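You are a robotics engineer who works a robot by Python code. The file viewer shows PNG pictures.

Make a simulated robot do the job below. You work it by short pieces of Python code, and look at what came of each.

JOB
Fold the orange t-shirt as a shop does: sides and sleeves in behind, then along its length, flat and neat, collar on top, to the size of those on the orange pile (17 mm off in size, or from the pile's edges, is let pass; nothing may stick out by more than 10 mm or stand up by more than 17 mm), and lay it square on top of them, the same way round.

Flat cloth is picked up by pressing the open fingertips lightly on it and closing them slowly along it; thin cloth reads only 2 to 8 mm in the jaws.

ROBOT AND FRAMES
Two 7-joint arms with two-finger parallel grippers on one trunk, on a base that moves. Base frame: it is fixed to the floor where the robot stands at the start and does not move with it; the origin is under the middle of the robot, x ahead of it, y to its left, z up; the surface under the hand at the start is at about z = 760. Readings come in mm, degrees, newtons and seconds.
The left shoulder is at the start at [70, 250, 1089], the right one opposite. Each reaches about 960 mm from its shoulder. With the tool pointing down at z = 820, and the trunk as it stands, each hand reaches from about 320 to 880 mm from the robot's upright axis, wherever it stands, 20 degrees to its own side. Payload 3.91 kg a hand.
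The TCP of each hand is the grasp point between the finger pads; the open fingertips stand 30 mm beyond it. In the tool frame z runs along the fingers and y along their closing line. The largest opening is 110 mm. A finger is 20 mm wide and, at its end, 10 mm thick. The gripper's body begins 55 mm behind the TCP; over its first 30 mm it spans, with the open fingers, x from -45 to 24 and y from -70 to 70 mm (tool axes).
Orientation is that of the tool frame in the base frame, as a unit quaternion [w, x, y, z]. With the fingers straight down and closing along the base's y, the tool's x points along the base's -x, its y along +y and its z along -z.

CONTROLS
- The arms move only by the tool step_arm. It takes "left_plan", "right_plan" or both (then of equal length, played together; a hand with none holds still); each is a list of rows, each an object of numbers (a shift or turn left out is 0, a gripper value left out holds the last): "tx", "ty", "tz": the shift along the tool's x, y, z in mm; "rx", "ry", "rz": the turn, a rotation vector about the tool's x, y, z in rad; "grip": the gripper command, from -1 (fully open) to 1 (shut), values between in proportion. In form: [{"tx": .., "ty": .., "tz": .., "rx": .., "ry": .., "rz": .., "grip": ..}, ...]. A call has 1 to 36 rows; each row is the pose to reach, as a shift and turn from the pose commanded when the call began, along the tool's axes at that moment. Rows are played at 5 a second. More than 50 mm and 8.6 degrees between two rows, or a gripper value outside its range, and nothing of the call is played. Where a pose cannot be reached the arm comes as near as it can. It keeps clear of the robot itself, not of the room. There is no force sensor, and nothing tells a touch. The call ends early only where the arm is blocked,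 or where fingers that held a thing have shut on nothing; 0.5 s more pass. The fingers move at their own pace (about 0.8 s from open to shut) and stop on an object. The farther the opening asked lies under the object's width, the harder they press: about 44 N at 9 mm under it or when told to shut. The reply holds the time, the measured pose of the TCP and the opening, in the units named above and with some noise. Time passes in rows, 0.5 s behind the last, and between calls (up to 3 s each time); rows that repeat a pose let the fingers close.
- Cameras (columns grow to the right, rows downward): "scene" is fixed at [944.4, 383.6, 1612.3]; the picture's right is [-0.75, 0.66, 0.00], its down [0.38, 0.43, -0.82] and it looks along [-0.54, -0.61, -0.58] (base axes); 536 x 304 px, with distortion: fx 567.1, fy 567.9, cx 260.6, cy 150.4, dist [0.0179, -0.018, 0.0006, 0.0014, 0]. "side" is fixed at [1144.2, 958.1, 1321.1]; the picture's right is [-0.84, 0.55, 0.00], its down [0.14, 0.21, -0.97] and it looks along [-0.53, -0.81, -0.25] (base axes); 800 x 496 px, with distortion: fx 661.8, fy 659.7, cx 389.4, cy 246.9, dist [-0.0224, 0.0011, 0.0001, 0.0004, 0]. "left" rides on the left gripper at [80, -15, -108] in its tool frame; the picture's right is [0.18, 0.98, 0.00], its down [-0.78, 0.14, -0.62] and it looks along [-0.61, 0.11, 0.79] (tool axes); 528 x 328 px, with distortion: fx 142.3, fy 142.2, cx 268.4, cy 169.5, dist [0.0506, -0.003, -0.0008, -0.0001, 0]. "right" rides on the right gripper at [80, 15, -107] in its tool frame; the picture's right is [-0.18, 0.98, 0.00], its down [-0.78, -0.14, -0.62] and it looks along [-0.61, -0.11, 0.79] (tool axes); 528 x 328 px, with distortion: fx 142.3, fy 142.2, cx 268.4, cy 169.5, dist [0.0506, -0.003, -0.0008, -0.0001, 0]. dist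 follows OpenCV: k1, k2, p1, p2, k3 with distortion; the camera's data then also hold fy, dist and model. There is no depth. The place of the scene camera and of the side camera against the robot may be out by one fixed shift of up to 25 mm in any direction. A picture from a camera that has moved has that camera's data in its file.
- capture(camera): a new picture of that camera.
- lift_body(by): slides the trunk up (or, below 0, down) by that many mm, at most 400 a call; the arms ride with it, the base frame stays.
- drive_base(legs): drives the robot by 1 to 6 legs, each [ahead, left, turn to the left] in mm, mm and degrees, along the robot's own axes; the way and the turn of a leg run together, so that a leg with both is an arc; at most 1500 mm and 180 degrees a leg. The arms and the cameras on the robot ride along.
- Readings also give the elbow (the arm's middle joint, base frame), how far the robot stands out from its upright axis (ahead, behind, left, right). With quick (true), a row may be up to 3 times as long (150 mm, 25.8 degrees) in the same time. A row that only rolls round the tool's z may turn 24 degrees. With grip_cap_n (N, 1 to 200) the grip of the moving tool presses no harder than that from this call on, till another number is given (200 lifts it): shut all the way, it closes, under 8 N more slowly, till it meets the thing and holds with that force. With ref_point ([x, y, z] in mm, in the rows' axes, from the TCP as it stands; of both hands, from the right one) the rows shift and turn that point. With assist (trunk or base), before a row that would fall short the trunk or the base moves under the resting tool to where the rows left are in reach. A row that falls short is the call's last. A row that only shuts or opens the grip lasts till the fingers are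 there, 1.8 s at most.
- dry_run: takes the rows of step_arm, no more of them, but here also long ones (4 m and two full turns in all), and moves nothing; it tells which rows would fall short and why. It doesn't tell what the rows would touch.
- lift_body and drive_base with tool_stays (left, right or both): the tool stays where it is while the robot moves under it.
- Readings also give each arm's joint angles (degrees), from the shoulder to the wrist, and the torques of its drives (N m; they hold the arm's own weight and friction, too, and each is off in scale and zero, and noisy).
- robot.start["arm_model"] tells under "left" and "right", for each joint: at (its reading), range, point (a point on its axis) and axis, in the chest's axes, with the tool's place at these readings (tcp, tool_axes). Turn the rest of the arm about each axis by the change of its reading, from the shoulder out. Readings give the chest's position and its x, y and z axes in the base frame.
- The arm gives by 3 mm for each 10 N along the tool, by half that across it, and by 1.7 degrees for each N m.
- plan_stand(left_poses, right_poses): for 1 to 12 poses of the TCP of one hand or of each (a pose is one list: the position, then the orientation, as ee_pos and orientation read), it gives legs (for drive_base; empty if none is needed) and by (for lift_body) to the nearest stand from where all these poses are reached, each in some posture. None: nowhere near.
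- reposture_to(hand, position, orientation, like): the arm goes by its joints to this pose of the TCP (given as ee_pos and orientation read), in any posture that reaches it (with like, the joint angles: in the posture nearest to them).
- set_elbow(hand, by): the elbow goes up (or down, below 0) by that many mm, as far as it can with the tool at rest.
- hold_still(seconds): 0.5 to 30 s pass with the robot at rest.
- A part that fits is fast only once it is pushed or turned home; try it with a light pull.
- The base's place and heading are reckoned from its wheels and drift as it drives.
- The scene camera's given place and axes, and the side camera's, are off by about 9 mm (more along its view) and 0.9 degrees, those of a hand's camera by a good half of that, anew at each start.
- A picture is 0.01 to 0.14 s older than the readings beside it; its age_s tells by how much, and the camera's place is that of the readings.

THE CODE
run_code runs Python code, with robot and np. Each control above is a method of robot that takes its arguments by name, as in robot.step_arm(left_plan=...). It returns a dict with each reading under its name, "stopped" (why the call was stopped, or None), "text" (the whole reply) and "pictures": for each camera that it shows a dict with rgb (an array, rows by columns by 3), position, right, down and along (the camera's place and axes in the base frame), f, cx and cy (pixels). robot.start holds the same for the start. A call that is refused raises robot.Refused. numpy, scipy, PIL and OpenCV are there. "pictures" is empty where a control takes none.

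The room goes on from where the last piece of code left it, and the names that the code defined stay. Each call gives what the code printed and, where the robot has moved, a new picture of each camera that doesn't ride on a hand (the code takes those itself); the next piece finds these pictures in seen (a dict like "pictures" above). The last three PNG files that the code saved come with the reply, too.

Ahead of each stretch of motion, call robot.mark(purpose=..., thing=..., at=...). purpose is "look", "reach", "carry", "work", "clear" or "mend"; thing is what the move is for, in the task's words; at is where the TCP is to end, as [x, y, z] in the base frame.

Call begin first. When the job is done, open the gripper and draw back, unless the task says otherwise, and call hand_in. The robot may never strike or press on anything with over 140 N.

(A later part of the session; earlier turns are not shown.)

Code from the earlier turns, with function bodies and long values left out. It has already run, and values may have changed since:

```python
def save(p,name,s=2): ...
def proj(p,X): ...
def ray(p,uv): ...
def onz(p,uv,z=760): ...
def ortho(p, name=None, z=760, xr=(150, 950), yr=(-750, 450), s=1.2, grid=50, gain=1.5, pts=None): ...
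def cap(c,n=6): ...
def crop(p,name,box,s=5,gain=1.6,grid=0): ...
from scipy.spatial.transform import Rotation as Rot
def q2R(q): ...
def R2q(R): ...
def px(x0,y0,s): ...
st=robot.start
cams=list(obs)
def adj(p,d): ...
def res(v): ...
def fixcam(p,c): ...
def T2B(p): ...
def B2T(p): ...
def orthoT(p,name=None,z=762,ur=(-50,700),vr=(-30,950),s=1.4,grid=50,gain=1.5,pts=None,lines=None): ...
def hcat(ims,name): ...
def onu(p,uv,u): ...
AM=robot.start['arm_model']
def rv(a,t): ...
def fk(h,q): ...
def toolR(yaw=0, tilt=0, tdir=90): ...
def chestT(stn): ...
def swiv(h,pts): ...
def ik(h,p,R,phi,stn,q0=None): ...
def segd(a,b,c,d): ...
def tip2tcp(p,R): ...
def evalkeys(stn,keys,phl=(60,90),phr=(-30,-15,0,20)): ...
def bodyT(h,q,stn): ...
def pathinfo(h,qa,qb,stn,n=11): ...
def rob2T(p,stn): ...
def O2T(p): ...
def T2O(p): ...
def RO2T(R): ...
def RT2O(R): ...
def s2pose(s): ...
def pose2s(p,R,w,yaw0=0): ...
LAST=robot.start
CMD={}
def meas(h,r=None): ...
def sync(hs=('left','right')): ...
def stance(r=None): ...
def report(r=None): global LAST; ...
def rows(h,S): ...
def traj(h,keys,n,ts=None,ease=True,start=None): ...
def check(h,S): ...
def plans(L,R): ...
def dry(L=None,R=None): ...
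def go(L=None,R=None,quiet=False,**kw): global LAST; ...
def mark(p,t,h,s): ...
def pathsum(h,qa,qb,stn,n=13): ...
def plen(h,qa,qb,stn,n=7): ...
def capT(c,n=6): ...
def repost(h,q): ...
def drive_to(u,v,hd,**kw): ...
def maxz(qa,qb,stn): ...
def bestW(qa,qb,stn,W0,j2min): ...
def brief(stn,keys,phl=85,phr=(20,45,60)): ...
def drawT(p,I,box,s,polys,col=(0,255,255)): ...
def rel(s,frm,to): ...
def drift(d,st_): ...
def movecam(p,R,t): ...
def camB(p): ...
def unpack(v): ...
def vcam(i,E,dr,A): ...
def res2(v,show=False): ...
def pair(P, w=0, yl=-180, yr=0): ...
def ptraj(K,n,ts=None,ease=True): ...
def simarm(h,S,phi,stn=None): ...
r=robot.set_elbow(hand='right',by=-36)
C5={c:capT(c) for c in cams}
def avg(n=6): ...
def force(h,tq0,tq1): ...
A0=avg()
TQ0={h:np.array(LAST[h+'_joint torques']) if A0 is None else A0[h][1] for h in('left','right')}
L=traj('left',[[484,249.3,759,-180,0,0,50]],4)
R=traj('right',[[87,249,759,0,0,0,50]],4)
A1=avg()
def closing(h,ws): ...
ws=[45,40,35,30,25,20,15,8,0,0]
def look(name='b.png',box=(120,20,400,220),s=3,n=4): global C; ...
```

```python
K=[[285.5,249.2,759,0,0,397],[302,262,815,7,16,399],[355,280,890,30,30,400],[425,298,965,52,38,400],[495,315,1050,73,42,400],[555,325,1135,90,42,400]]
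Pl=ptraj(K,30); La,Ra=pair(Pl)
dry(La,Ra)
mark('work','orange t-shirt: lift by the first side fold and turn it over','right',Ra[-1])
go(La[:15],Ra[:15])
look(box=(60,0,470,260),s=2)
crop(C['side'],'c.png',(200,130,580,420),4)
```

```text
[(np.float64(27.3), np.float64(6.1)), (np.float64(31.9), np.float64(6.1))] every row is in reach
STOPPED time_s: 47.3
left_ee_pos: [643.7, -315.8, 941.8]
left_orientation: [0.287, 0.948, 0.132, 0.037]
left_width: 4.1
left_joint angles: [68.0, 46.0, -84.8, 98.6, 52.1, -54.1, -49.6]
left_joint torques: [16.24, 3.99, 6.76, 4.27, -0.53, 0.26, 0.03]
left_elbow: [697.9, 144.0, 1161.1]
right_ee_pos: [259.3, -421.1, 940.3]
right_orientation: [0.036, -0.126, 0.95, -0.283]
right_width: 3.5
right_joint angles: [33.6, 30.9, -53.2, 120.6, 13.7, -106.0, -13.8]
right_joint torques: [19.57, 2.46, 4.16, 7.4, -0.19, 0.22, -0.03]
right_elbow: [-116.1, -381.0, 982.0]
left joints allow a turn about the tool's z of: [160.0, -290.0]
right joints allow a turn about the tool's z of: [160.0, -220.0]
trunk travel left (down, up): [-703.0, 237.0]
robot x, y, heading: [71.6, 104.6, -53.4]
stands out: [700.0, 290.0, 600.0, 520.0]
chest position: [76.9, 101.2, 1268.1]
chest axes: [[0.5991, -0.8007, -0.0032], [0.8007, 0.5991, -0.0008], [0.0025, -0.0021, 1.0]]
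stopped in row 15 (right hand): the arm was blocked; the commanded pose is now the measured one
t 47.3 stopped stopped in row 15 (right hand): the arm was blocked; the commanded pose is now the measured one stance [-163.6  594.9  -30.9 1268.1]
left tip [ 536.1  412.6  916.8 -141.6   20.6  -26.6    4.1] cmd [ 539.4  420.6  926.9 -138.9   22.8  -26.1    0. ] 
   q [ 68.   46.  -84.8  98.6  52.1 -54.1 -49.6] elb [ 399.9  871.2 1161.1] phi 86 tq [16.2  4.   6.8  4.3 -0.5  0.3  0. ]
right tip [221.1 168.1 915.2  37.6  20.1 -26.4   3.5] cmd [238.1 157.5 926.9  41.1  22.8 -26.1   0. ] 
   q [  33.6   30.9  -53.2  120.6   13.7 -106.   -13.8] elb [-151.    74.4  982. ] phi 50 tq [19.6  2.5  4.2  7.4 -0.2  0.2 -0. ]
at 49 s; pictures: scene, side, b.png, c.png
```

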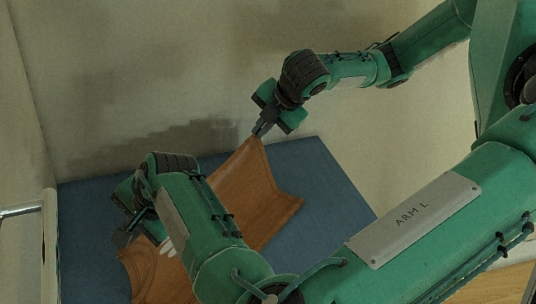

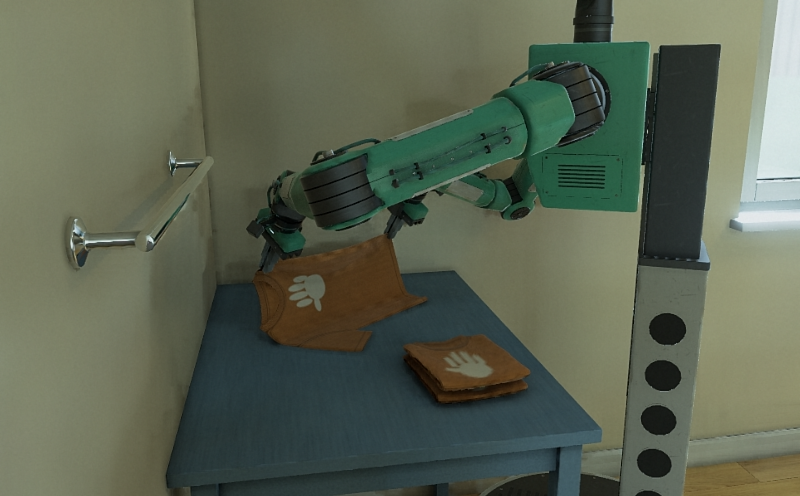

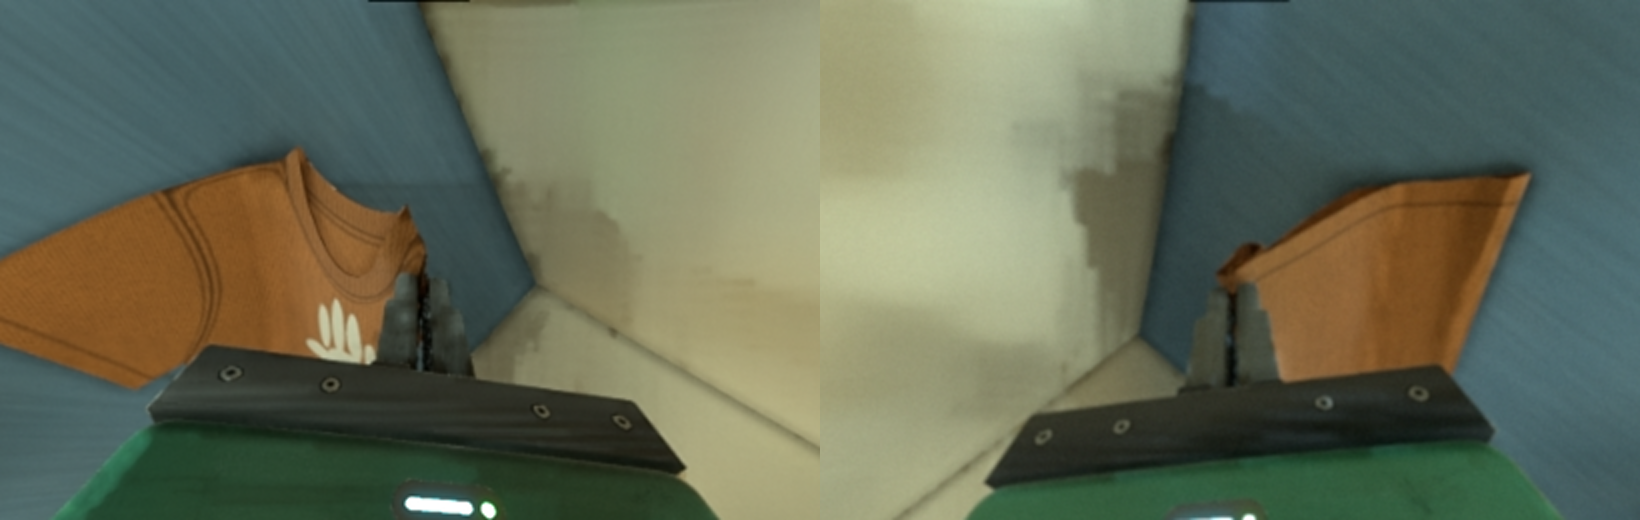

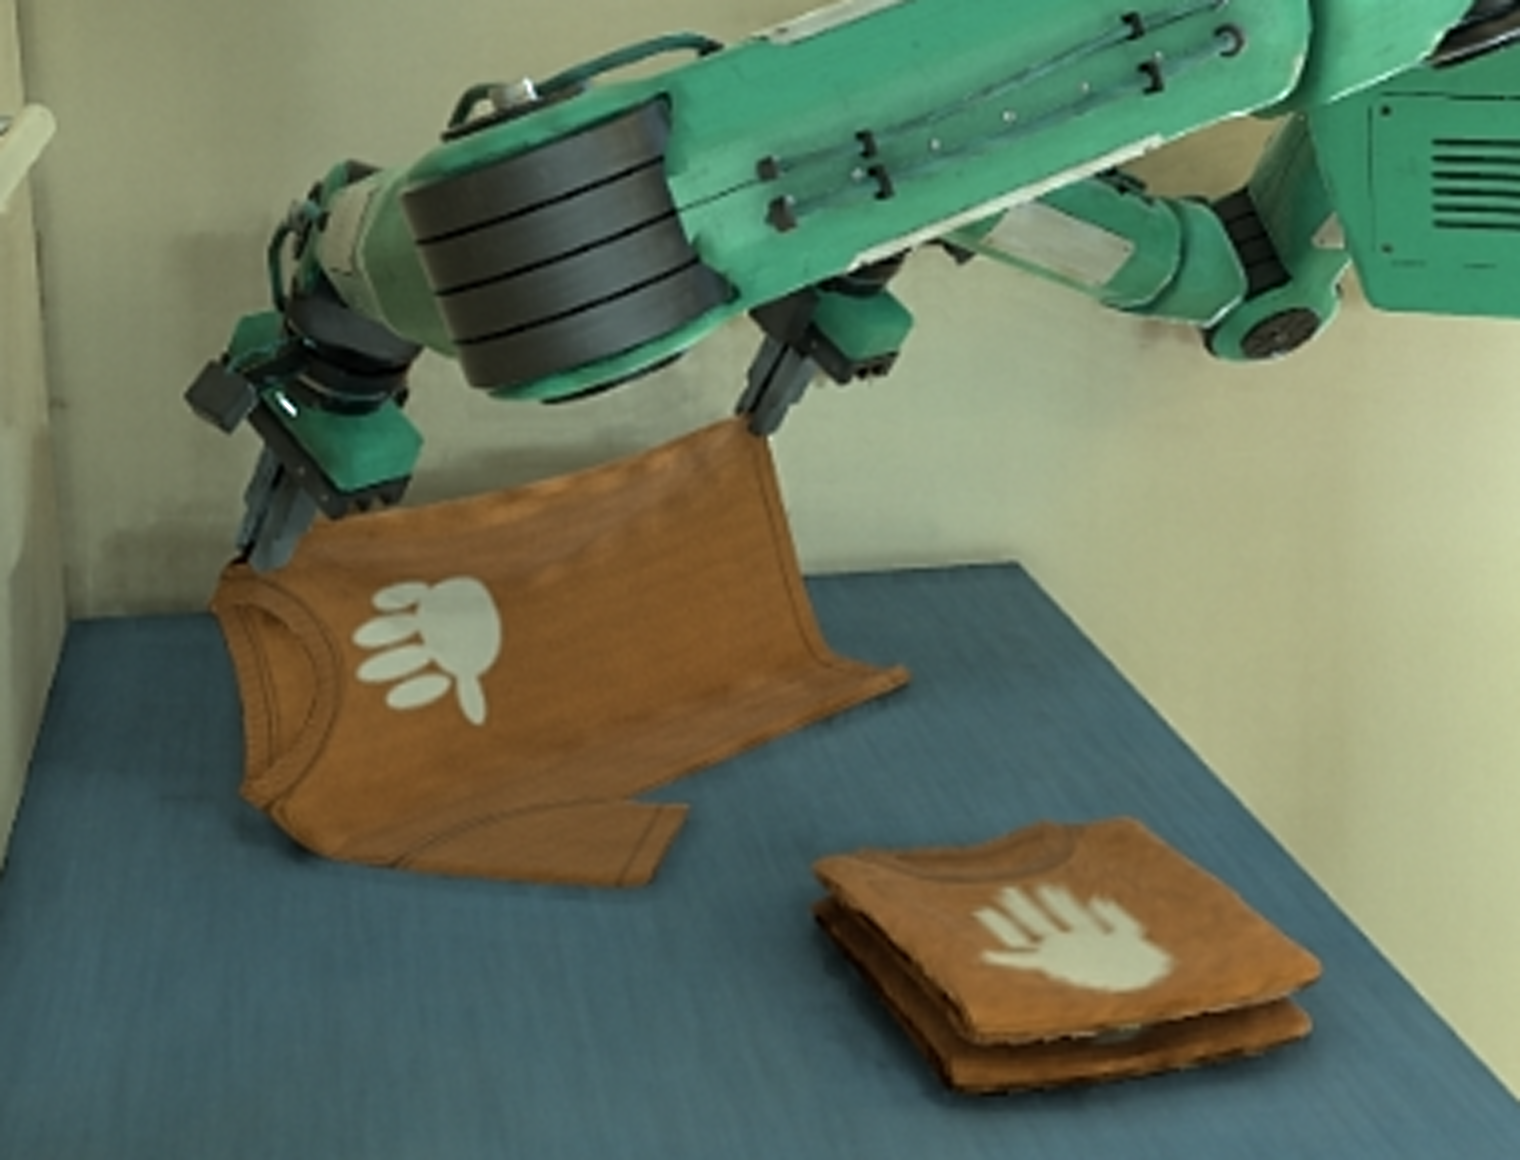

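```python
sync()
def jac(h,q):
    p,R,pts,axs=fk(h,q); return p,R,np.r_[np.cross(axs,p-pts).T/1000,axs.T]
def simik(h,q,S,stn,Wt=np.ones(7),margin=0,sub=3,bias=None,k=0):
    q=np.array(q,float); c,Rc=chestT(stn); lim=np.array(AM[h]['range']); out=[]
    p0,R0,_=jac(h,q); ps,Rs=s2pose(S[0]); off=p0-Rc.T@(ps-c)
    for a,b in zip(S[:-1],S[1:]):
        for t in np.arange(1,sub+1)/sub:
            p,R=s2pose(a*(1-t)+b*t); p=Rc.T@(p-c)+off; R=Rc.T@R
            for it in range(3):
                pp,RR,J=jac(h,q); e=np.r_[(p-pp)/1000,Rot.from_matrix(R@RR.T).as_rotvec()]
                Wi=np.diag(1/Wt); Jp=Wi@J.T@np.linalg.inv(J@Wi@J.T+1e-7*np.eye(6)); dq=Jp@e
                if bias is not None and it==0: dq+=(np.eye(7)-Jp@J)@(k*np.radians(bias-q))
                q=q+np.degrees(dq)
        out.append(q.copy())
    return np.array(out)
SAa=(-163.7,595.1,-30.9,1267.6)
Sx=np.r_[[[87,249,759,0,0,0,0]],Ra[:14],[CMD['right']]]
Q=simik('right',[1.3,20.2,-29.6,117.7,18.8,-107.2,6],Sx,SAa)
for q in Q[::2]: print(q.round(),round(swiv('right',fk('right',q)[2])))
Sx=np.r_[[[487,249,759,-180,0,0,0]],La[:14],[CMD['left']]]
Q=simik('left',[67.3,-.7,-91.8,33.5,78.1,-70.1,-112.8],Sx,SAa); print(Q[-1],swiv('left',fk('left',Q[-1])[2]))
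Sx=np.linspace([420.4,559.7,889.6,23.1,41.7,22.2,0],[231.2,581.8,840,53.8,9.9,5.1,0],10)
Q=simik('right',[1.5,36.9,-20.1,124.4,11.9,-67,38],Sx,(-198,589.8,22.8,1267.5)); print(Q[-1],swiv('right',fk('right',Q[-1])[2]),'real 9.6 33.8 -40.7 131.5 24.7 -104.5 23 ; 41')
Sx=np.linspace([405.3,83.3,1058.3,23.2,0,0,0],[495,230,920,23,0,0,0],10)
Q=simik('right',st['right_joint angles'],Sx,(-190,468.5,23.1,1089)); print(Q[-1],swiv('right',fk('right',Q[-1])[2]),'real 95.8 -20.6 88.6 101.4 84.1 92.3 99.2; -92')
Sx=np.linspace([288,633.6,970.7,23.4,0,0,0],[430,770,880,-131,0,0,0],20)
Q=simik('left',st['left_joint angles'],Sx,(-190,468.5,23.1,1089)); print(Q[-1],swiv('left',fk('left',Q[-1])[2]),'real 89.2 14.6 -86.2 71.6 88.2 -92.9 -97.1; 87')
```

```text
[   2.   20.  -30.  118.   18. -109.    6.] 24
[   3.   20.  -33.  120.   15. -111.    7.] 25
[   5.   20.  -36.  121.   11. -113.    7.] 25
[   8.   21.  -39.  122.    8. -116.    5.] 27
[  13.   22.  -43.  124.    6. -117.    2.] 31
[  19.   25.  -45.  124.    6. -115.   -6.] 36
[  25.   27.  -46.  122.    8. -111.  -15.] 41
[  29.   27.  -47.  120.    9. -108.  -20.] 43
[ 66.6  46.  -82.1  99.   52.3 -56.  -50.5] 84.21130020764897
[  10.1   34.5  -40.8  131.6   26.4 -104.5   23. ] 41.87389813778212 real 9.6 33.8 -40.7 131.5 24.7 -104.5 23 ; 41
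[ 95.6 -20.6  88.8 101.3  84.1  92.2  99.3] -91.83506751554978 real 95.8 -20.6 88.6 101.4 84.1 92.3 99.2; -92
[ 89.5  14.4 -87.1  71.1  88.8 -92.6 -97.4] 87.45576192483712 real 89.2 14.6 -86.2 71.6 88.2 -92.9 -97.1; 87
at 49 s; pictures: none, as the robot has not moved
```

```python
def pred(h,S,q=None,stn=None,start=None,every=3,show=True):
    stn=stn or stance(); q=LAST[h+'_joint angles'] if q is None else q
    Q=simik(h,q,np.r_[[CMD[h] if start is None else start],S],stn,sub=1); lim=np.array(AM[h]['range']); ev=[];gv=[];mg=[]
    for i,q in enumerate(Q):
        p,R,pts,g=bodyT(h,q,stn); ev.append(pts[3,1]); gv.append(min(g[:,1].min(),pts[5,1]-65)); mg.append(np.minimum(q-lim[:,0],lim[:,1]-q))
        if show and (i%every==0 or i==len(Q)-1): print(h[0],i,S[i][:6].round(),q.round(),'phi',round(swiv(h,fk(h,q)[2])),'elb',pts[3].round(),'gv',round(gv[-1]))
    print(h,'min elbow v',round(min(ev)),'min hand v',round(min(gv)),'limit margins',np.min(mg,0).round(),'end phi',round(swiv(h,fk(h,Q[-1])[2])))
    return Q[-1]
def curpair():
    a,b=CMD['left'],CMD['right']; d=a[:2]-b[:2]
    return np.array([*(a[:2]+b[:2])/2,(a[2]+b[2])/2,np.degrees(np.arctan2(d[1],d[0])),np.hypot(a[4],a[5]),np.linalg.norm(d)])
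print(curpair(),CMD)
K=[curpair(),[430,300,965,53,42,402],[497,317,1050,73,45,402],[555,327,1135,90,45,402]]
Pl=ptraj(K,16); La,Ra=pair(Pl)
K2=[K[-1],[500,326,1085,90,42,402],[330,325,925,90,37,402],[150,324,770,90,30,402]]
Lb,Rb=pair(ptraj(K2,24))
for phi in (50,30,20,10):
    p,R=s2pose(CMD['right']); q,ok,Pp=ik('right',p,R,phi,stance(),np.array(LAST['right_joint angles'])); print(phi,ok,q,Pp[3])
    pred('right',np.r_[Ra,Rb],q=q,show=phi==20)
pred('left',np.r_[La,Lb],show=False)
```

```text
[378.6 290.4 916.   37.8  33.6 398.7] {'left': array([ 536.1,  412.6,  916.8, -141.6,   20.6,  -26.6,    0. ]), 'right': array([221.1, 168.1, 915.2,  37.6,  20.1, -26.4,   0. ])}
50 True [  34.    30.5  -53.7  119.5   13.9 -105.4  -13.8] [-149.5   75.7  983.9]
right min elbow v 17 min hand v 28 limit margins [ 88.  36.  90.  25. 113.  11.  92.] end phi 77
30 True [  21.    18.8  -37.   119.5   -0.5 -107.5  -32.3] [-159.7  165.4  918.1]
right min elbow v 82 min hand v 28 limit margins [ 72.  30. 109.  25. 125.   9.  84.] end phi 58
20 True [  16.2   11.8  -30.2  119.5   -7.7 -106.9  -41.6] [-158.3  217.   896.5]
r 0 [228. 165. 919.  39.  22. -27.] [  17.   12.  -31.  119.   -8. -105.  -42.] phi 21 elb [-157.  212.  898.] gv 117
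r 3 [269. 150. 942.  46.  29. -27.] [ 21.  14. -31. 117.  -5. -99. -47.] phi 24 elb [-139.  191.  911.] gv 108
r 6 [340. 134. 984.  58.  37. -23.] [ 30.  13. -30. 109.   4. -92. -56.] phi 26 elb [-92. 164. 939.] gv 92
r 9 [ 435.  125. 1048.   72.   43.  -14.] [ 43.  11. -29.  95.  17. -85. -70.] phi 27 elb [-19. 143. 996.] gv 57
r 12 [ 510.  124. 1101.   83.   45.   -5.] [ 55.   7. -29.  79.  27. -80. -83.] phi 27 elb [  41.  140. 1059.] gv 38
r 15 [ 555.  126. 1135.   90.   45.    0.] [ 64.   3. -28.  66.  33. -77. -91.] phi 27 elb [  77.  146. 1108.] gv 31
r 18 [ 551.  126. 1131.   90.   44.   -0.] [ 63.   3. -29.  67.  33. -78. -91.] phi 27 elb [  75.  145. 1105.] gv 31
r 21 [ 532.  125. 1114.   90.   43.   -0.] [ 60.   5. -29.  71.  33. -79. -91.] phi 27 elb [  61.  140. 1087.] gv 30
r 24 [ 498.  125. 1083.   90.   42.   -0.] [ 55.   8. -29.  78.  33. -82. -89.] phi 28 elb [  33.  132. 1056.] gv 30
r 27 [ 426.  124. 1015.   90.   40.   -0.] [ 43.  14. -28.  91.  34. -83. -88.] phi 29 elb [-35. 123. 999.] gv 29
r 30 [335. 124. 930.  90.  37.  -0.] [ 29.  22. -27. 103.  34. -80. -88.] phi 33 elb [-135.  121.  951.] gv 29
r 33 [258. 124. 862.  90.  34.  -0.] [ 17.  28. -25. 109.  34. -75. -89.] phi 37 elb [-220.  126.  934.] gv 29
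r 36 [194. 123. 807.  90.  32.  -0.] [  7.  33. -23. 111.  34. -70. -90.] phi 42 elb [-288.  133.  934.] gv 28
r 39 [150. 123. 770.  90.  30.  -0.] [  0.  36. -22. 112.  34. -66. -91.] phi 47 elb [-330.  138.  941.] gv 28
right min elbow v 121 min hand v 28 limit margins [ 66.  26. 116.  25. 130.  10.  81.] end phi 47
10 True [  12.4    4.4  -24.1  119.5  -14.8 -105.2  -50.7] [-152.7  271.2  883.2]
right min elbow v 158 min hand v 28 limit margins [ 63.  22. 122.  25. 133.  12.  72.] end phi 35
left min elbow v 790 min hand v 368 limit margins [ 91.  48.  44.  11. 113.   1. 124.] end phi 54
at 49 s; pictures: none, as the robot has not moved
```

```python
mark('mend','right elbow, off the wall','right',CMD['right'])
r=robot.set_elbow(hand='right',by=-97); report(r)
K=[curpair(),[430,300,965,53,42,401],[497,317,1050,73,45,401],[555,327,1135,90,45,401]]
Pl=ptraj(K,18); La,Ra=pair(Pl)
pred('right',np.r_[Ra,Rb],show=False); qe=pred('right',Ra,show=False); print(qe); pred('left',np.r_[La,Lb],every=6)
dry(La,Ra)
```

```text
t 50.5 stopped None stance [-163.7  595.1  -30.9 1268.4]
left tip [ 536.5  411.8  916.3 -141.6   20.6  -26.5    4.1] cmd [ 536.1  412.6  916.8 -141.6   20.6  -26.6    0. ] 
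   q [ 68.   45.9 -84.8  98.5  52.2 -54.1 -49.7] elb [ 400.5  870.3 1161.2] phi 86 tq [16.3  4.6  6.8  3.7 -0.7  0.1  0.1]
right tip [220.9 167.9 914.9  37.6  19.8 -26.4   3.5] cmd [221.1 168.1 915.2  37.6  20.1 -26.4   0. ] 
   q [  14.1    8.7  -27.1  120.6  -11.2 -106.8  -46. ] elb [-157.4  241.5  888. ] phi 15 tq [15.3 -1.2  0.3  9.8 -0.1  0.5  0.1]
right min elbow v 138 min hand v 27 limit margins [ 64.  25. 119.  24. 131.  10.  77.] end phi 41
right min elbow v 153 min hand v 31 limit margins [ 81.  25. 119.  24. 134.  10.  79.] end phi 23
[ 62.5   1.6 -24.8  67.3  30.4 -79.3 -93.2]
l 0 [ 538.  416.  919. -141.   22.  -27.] [ 68.  47. -85.  99.  51. -54. -48.] phi 86 elb [ 399.  873. 1162.] gv 366
l 6 [ 551.  464.  970. -126.   34.  -25.] [ 66.  53. -80. 109.  37. -62. -28.] phi 85 elb [ 387.  915. 1169.] gv 426
l 12 [ 556.  517. 1077. -101.   44.   -9.] [ 73.  53. -75. 117.  38. -88. -11.] phi 81 elb [ 395.  915. 1201.] gv 473
l 18 [ 555.  528. 1135.  -90.   45.   -0.] [  79.   50.  -72.  115.   42. -102.   -5.] phi 79 elb [ 407.  889. 1222.] gv 461
l 24 [ 522.  527. 1105.  -90.   43.   -0.] [  76.   50.  -73.  119.   41. -103.   -0.] phi 79 elb [ 405.  889. 1208.] gv 460
l 30 [395. 526. 986. -90.  39.  -0.] [  63.   45.  -81.  131.   32. -109.   17.] phi 78 elb [ 393.  867. 1139.] gv 459
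l 36 [235. 525. 842. -90.  34.  -0.] [  46.   32.  -96.  131.   16. -114.   34.] phi 66 elb [ 341.  813. 1025.] gv 458
l 41 [150. 525. 770. -90.  30.  -0.] [  37.   25. -103.  125.    9. -113.   41.] phi 54 elb [293. 790. 971.] gv 458
left min elbow v 790 min hand v 366 limit margins [ 91.  48.  44.  11. 113.   1. 124.] end phi 54
[(np.float64(21.4), np.float64(4.5)), (np.float64(34.3), np.float64(4.5))] every row is in reach
at 51 s; pictures: scene, side
```

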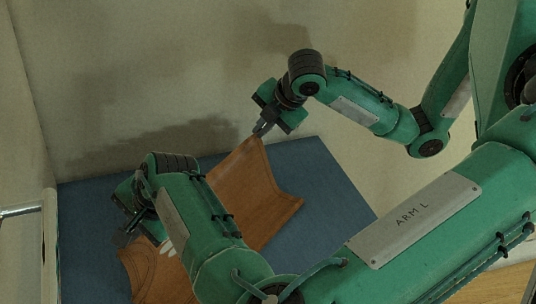

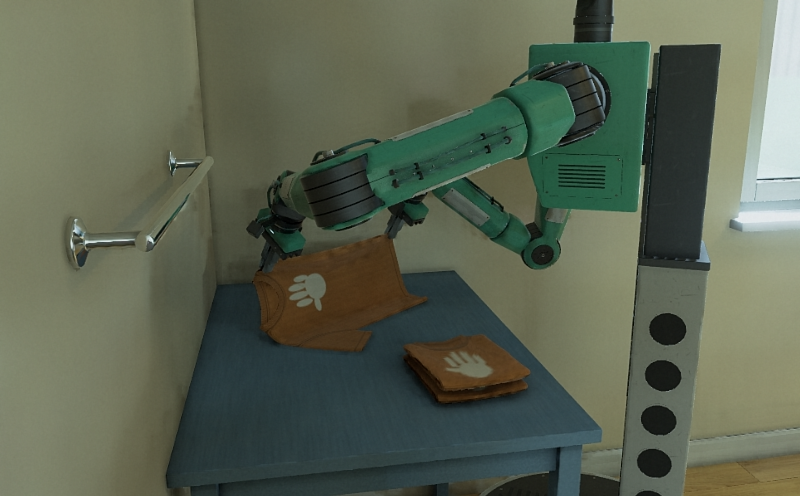

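```python
K=[curpair(),[430,300,965,53,42,401],[497,317,1050,73,45,401],[555,327,1125,90,45,401]]
Pl=ptraj(K,18); La,Ra=pair(Pl)
mark('work','orange t-shirt: lift by the first side fold and turn it over','right',Ra[-1])
go(La,Ra)
look(box=(60,0,470,260),s=2)
crop(C['side'],'c.png',(150,80,580,420),3.5)
```

```text
t 55.8 stopped None stance [-163.7  595.1  -30.9 1268.1]
left tip [ 555.7  526.5 1124.   -90.    45.1    0.3    4.1] cmd [ 555.   527.5 1125.   -90.    45.     0.     0. ] 
   q [  76.7   49.9  -71.4  115.9   39.6 -101.4   -4.6] elb [ 405.7  891.  1212. ] phi 78 tq [14.8  3.7  6.4  2.2 -0.9 -0.2  0. ]
right tip [ 554.7  125.1 1123.5   89.8   44.8   -0.1    3.5] cmd [ 555.   126.5 1125.    90.    45.     0.     0. ] 
   q [ 61.6   2.5 -25.9  68.4  30.8 -78.4 -92.2] elb [  76.5  152.6 1093.9] phi 24 tq [32.9 -1.9  2.3 10.5  0.5  0.9 -0. ]
at 56 s; pictures: scene, side, b.png, c.png
```

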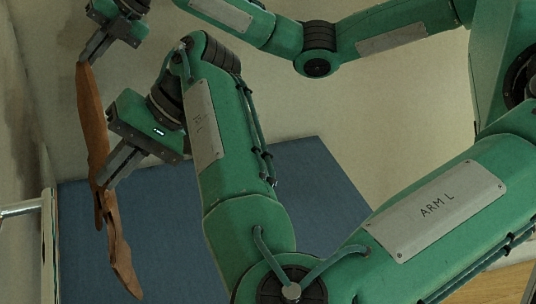

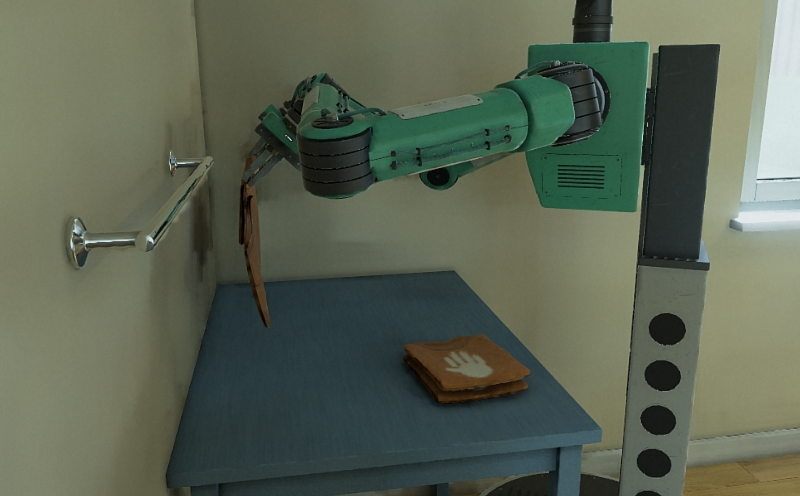

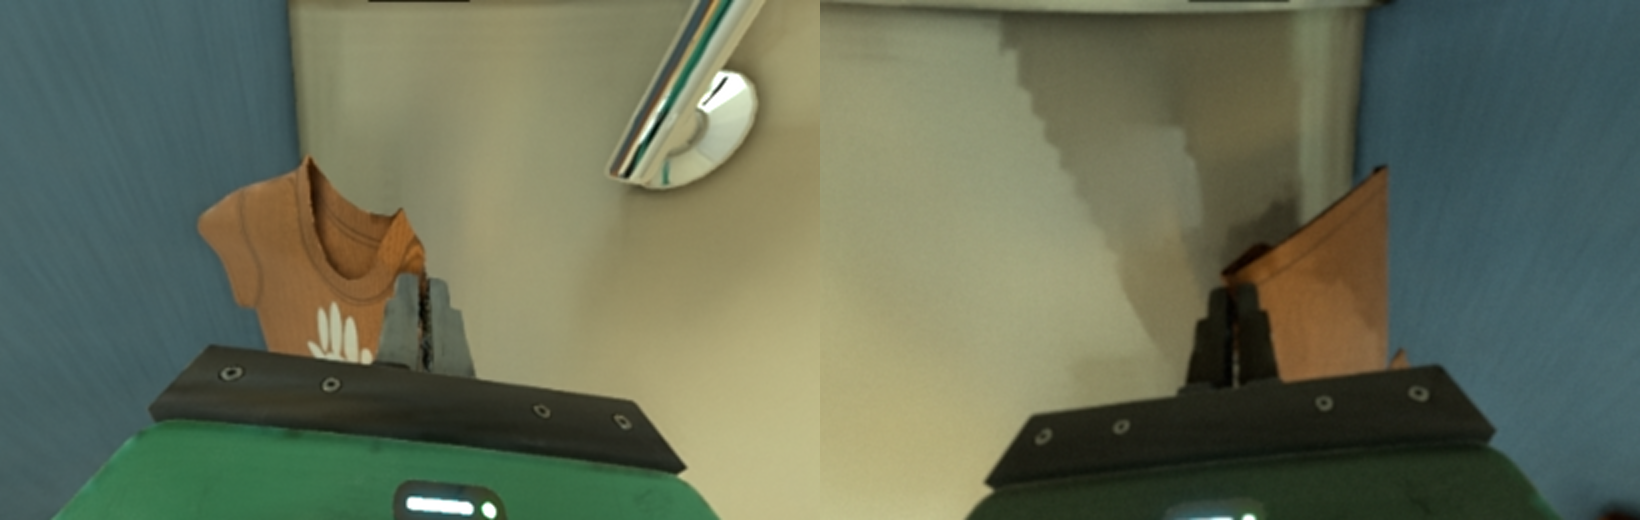

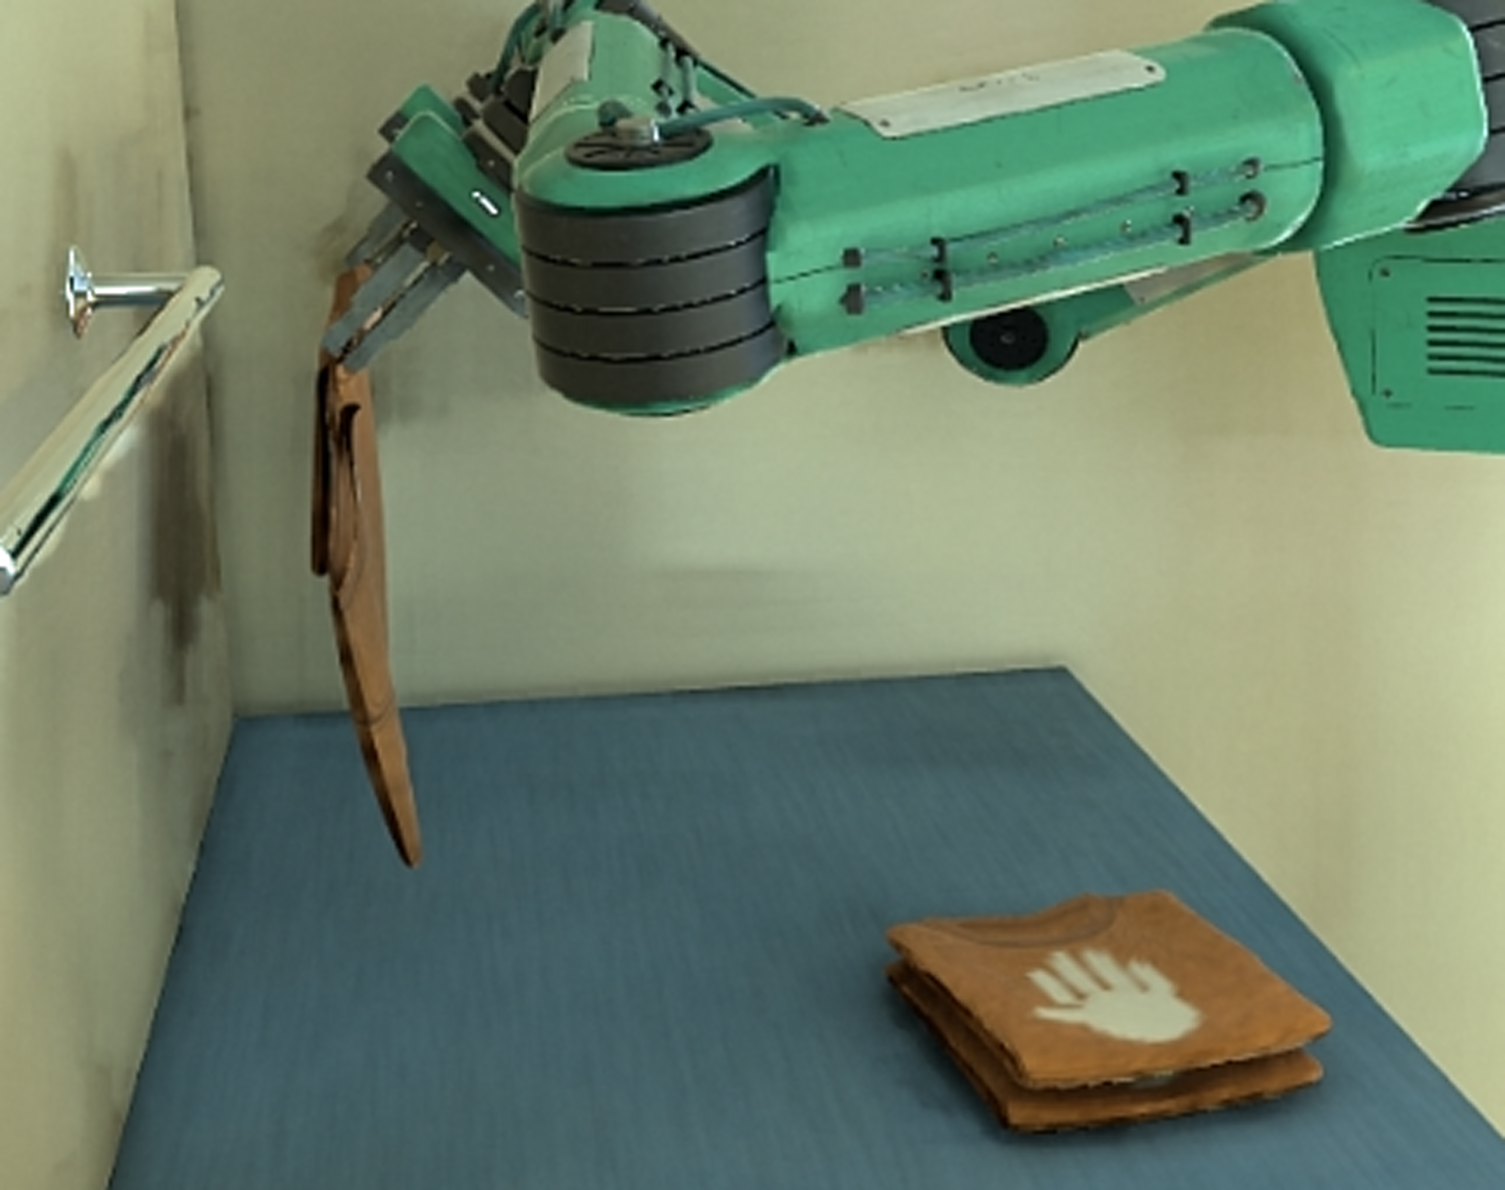

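```python
def tri(pairs):
    A=np.zeros((3,3));b=np.zeros(3)
    for p,uv in pairs:
        d=ray(p,[uv])[0]; M=np.eye(3)-np.outer(d,d); A+=M; b+=M@p['position']
    X=np.linalg.solve(A,b); return B2T(X),[np.round(proj(p,X)-uv,1) for p,uv in pairs]
cs=px(150,80,3.5); cl=px(60,0,2)
print(tri([(C['side'],cs(415,866)),(C['left'],cl(199,225)),(C['scene'],(141,299))]))
print('hem corner',onu(C['right'],cl(1388-820,167),555))
print('collar',tri([(C['side'],cs(335,592)),(C['left'],cl(309,156))]))
crop(C['scene'],'a.png',(40,0,240,304),4,grid=20)
```

```text
(array([534. , 451.6, 795.1]), [array([0.1, 0.3]), array([ 0.7, -0.1]), array([ 0.4, -0.4])])
hem corner [555.  102.2 942.3]
collar (array([ 562.8,  564.5, 1001.4]), [array([0.6, 0.3]), array([1. , 0.3])])
at 56 s; pictures: a.png
```

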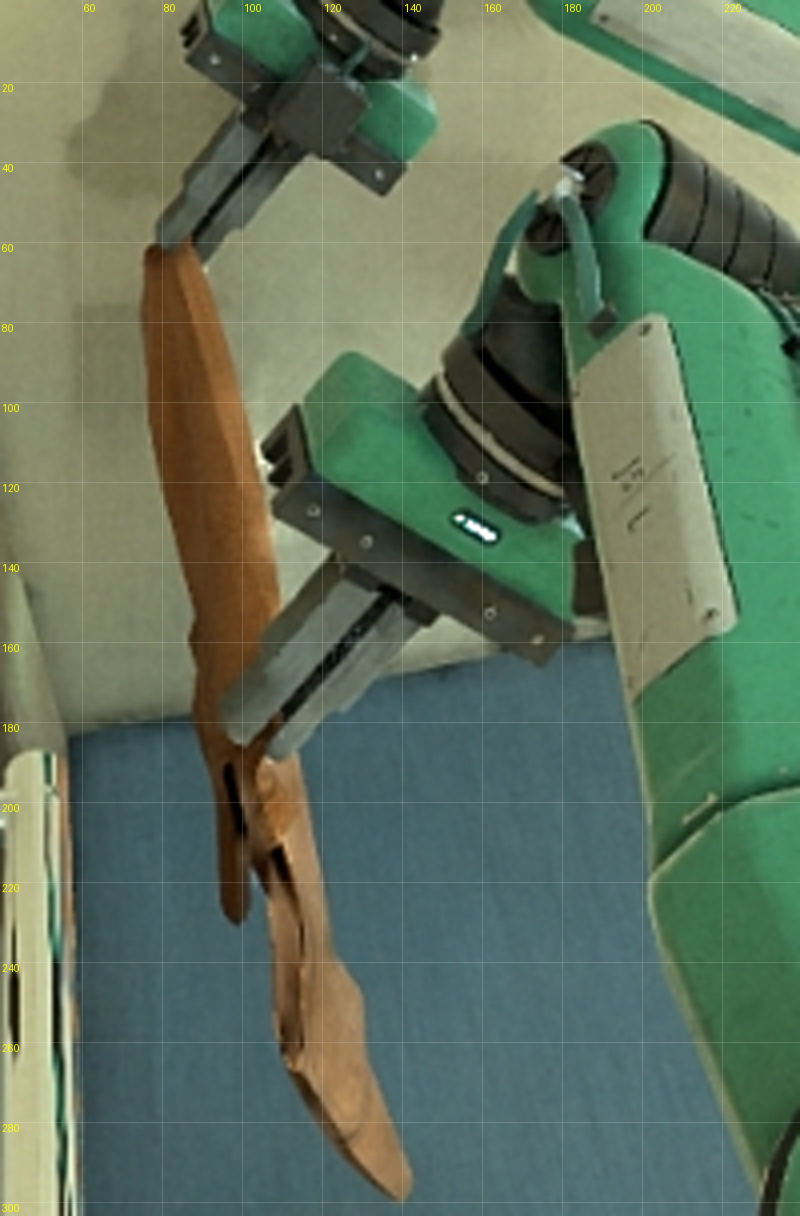

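```python
K2=[curpair(),[548,326,1087,90,45,401],[468,324,1064,90,43,401],[400,323,1002,90,41,401],[280,322,888,90,36,401],[158,322,772,90,32,401]]
P2=ptraj(K2,34,ts=[.12,.30,.48,.74,1]); Lb,Rb=pair(P2)
print(P2[:,[0,2]].round().T)
pred('right',Rb,show=False); pred('left',Lb,show=False); dry(Lb,Rb)
```

```text
[[ 555.  554.  553.  552.  550.  547.  541.  529.  513.  494.  476.  462.  448.  435.  421.  407.  392.  375.  358.  341.  324.  306.  290.  274.  259.  244.
   230.  217.  204.  193.  182.  173.  165.  158.]
 [1119. 1113. 1106. 1098. 1092. 1086. 1082. 1078. 1075. 1072. 1067. 1061. 1051. 1038. 1024. 1009.  994.  979.  963.  946.  930.  913.  897.  882.  868.  854.
   840.  828.  816.  805.  795.  786.  779.  772.]]
right min elbow v 130 min hand v 25 limit margins [ 64.  26. 121.  31. 131.  30.  77.] end phi 42
left min elbow v 789 min hand v 456 limit margins [ 94.  48.  44.  10. 124.  -0. 132.] end phi 54
[(np.float64(23.6), np.float64(0.8)), (np.float64(23.6), np.float64(0.8))] every row is in reach
at 56 s; pictures: scene, side
```

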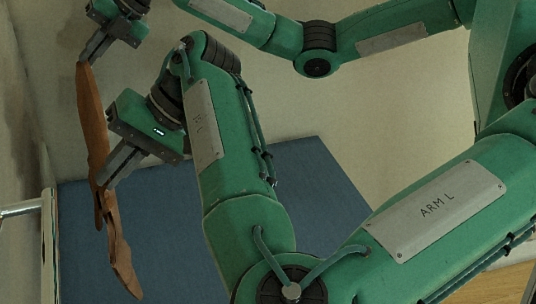

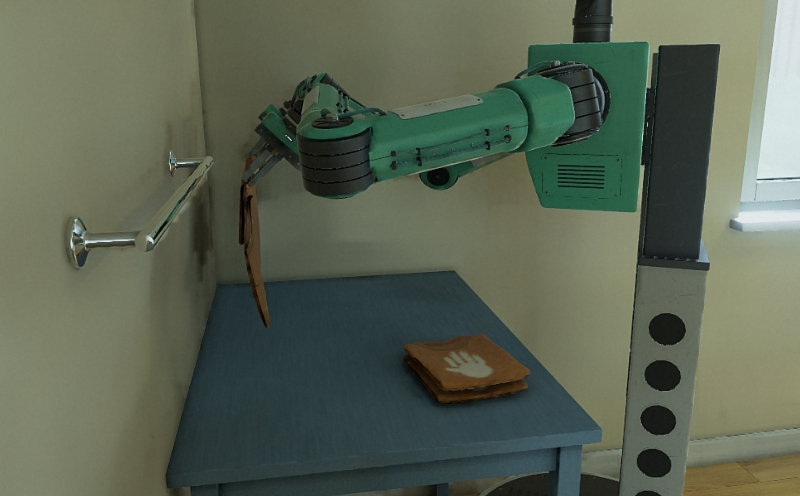

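```python
K2=[curpair(),[548,326,1087,90,44,401],[468,324,1064,90,41,401],[400,323,1002,90,37,401],[280,322,888,90,31,401],[158,322,772,90,29,401]]
P2=ptraj(K2,34,ts=[.12,.30,.48,.74,1]); Lb,Rb=pair(P2)
mark('work','orange t-shirt: lay it face down with the first side folded in','right',Rb[-1])
go(Lb[:15],Rb[:15])
look(box=(60,0,470,260),s=2)
crop(C['side'],'c.png',(150,120,580,420),3.5)
```

```text
t 60.4 stopped None stance [-163.7  595.1  -30.9 1268.4]
left tip [ 420.5  522.1 1022.7  -90.2   38.1    0.2    4.1] cmd [ 421.3  523.8 1023.7  -90.    38.3   -0.     0. ] 
   q [  67.    46.   -77.1  129.7   37.9 -108.9   12.9] elb [ 398.8  871.6 1159. ] phi 78 tq [13.2  4.5  5.5  3.3 -0.9 -0.5  0.1]
right tip [ 420.   120.8 1022.6   90.    38.2    0.     3.5] cmd [ 421.3  122.8 1023.7   90.    38.3   -0.     0. ] 
   q [ 42.7  12.6 -24.   93.1  31.7 -87.9 -90.2] elb [-29.1 133.6 992.9] phi 25 tq [27.5 -0.8  2.8  9.3  0.3  0.8  0. ]
at 61 s; pictures: scene, side, b.png, c.png
```

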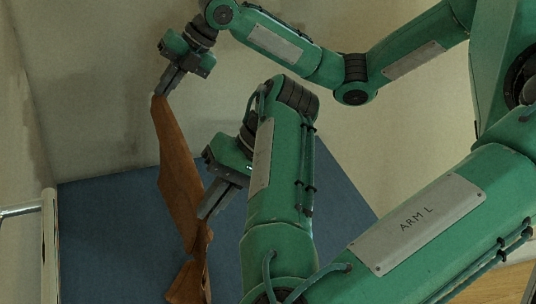

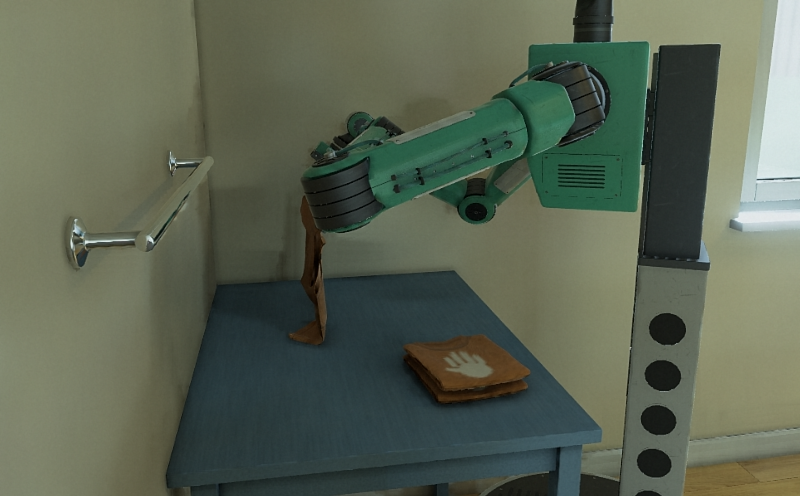

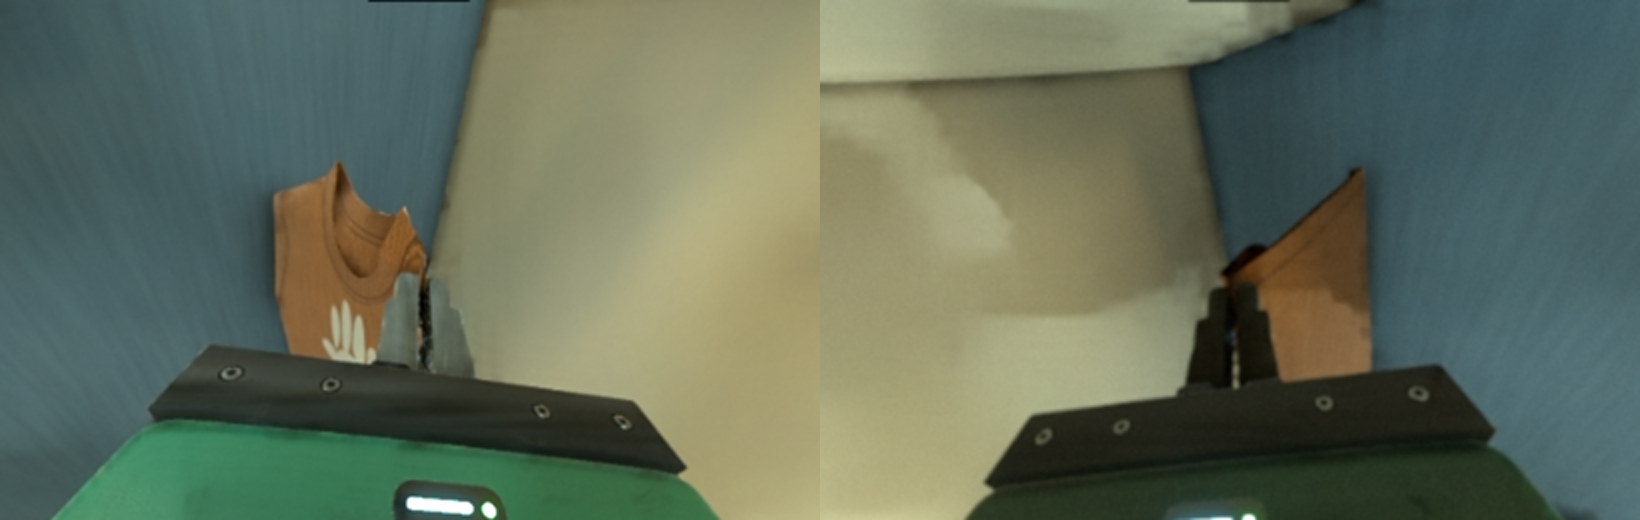

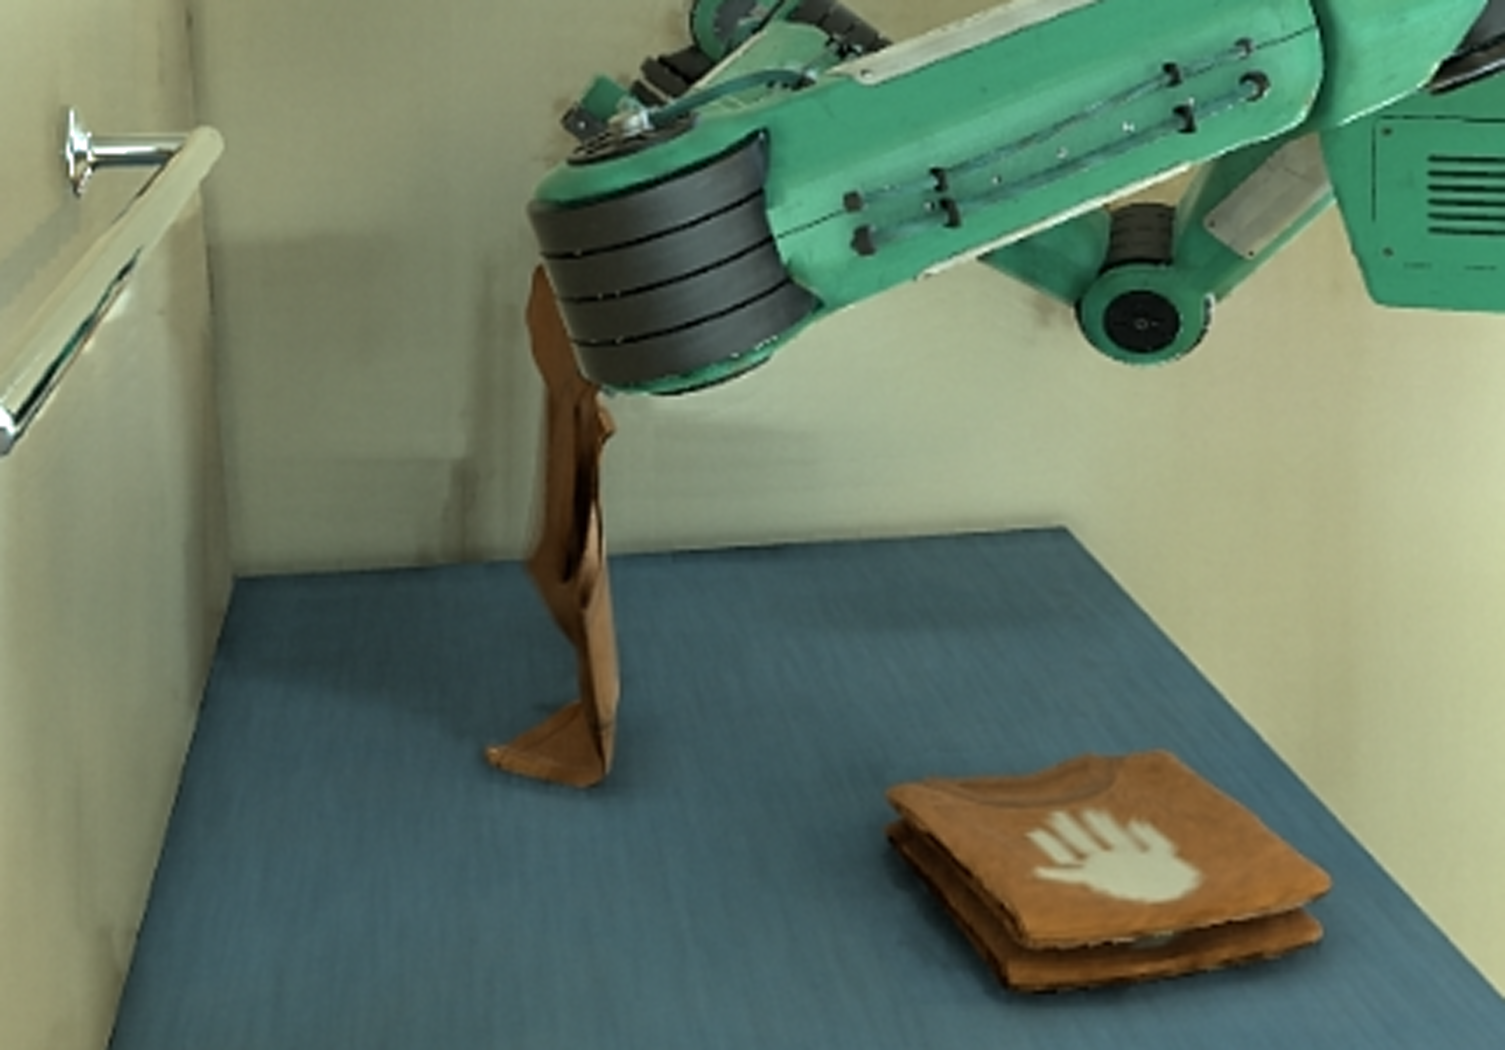

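```python
K2=[curpair(),[398,323,992,90,36,401],[345,322,962,90,33,401],[250,322,868,90,30,401],[153,322,772,90,29,401]]
P2=ptraj(K2,22,ts=[.14,.33,.66,1]); Lb,Rb=pair(P2)
pred('right',Rb,show=False); dry(Lb,Rb)
go(Lb,Rb)
look(box=(60,0,470,260),s=2)
crop(C['side'],'c.png',(240,220,560,420),4.5)
orthoT(C['scene'],'a.png',ur=(50,550),vr=(50,650),s=2.2)
```

```text
right min elbow v 128 min hand v 23 limit margins [ 64.  36. 123.  32. 131.  24.  76.] end phi 41
[(np.float64(24.4), np.float64(0.8)), (np.float64(24.4), np.float64(0.8))] every row is in reach
t 66.9 stopped None stance [-163.7  595.1  -30.9 1268.1]
left tip [152.7 521.6 771.5 -90.1  28.9   0.3   4.1] cmd [153.  522.5 772.  -90.   29.   -0.    0. ] 
   q [  40.3   25.  -104.8  124.5   12.2 -110.7   42.9] elb [306.4 783.6 982.1] phi 58 tq [ 8.2 -0.2  2.4  8.4 -0.5 -0.4 -0.1]
right tip [151.9 120.1 770.9  90.1  28.8   0.    3.5] cmd [153.  121.5 772.   90.   29.   -0.    0. ] 
   q [ -1.1  31.4 -17.2 111.9  32.4 -70.3 -95.3] elb [-321.7  162.8  924.1] phi 41 tq [10.6  8.1  3.  11.2  0.3  0.6  0. ]
at 67 s; pictures: scene, side, b.png, c.png, a.png
```

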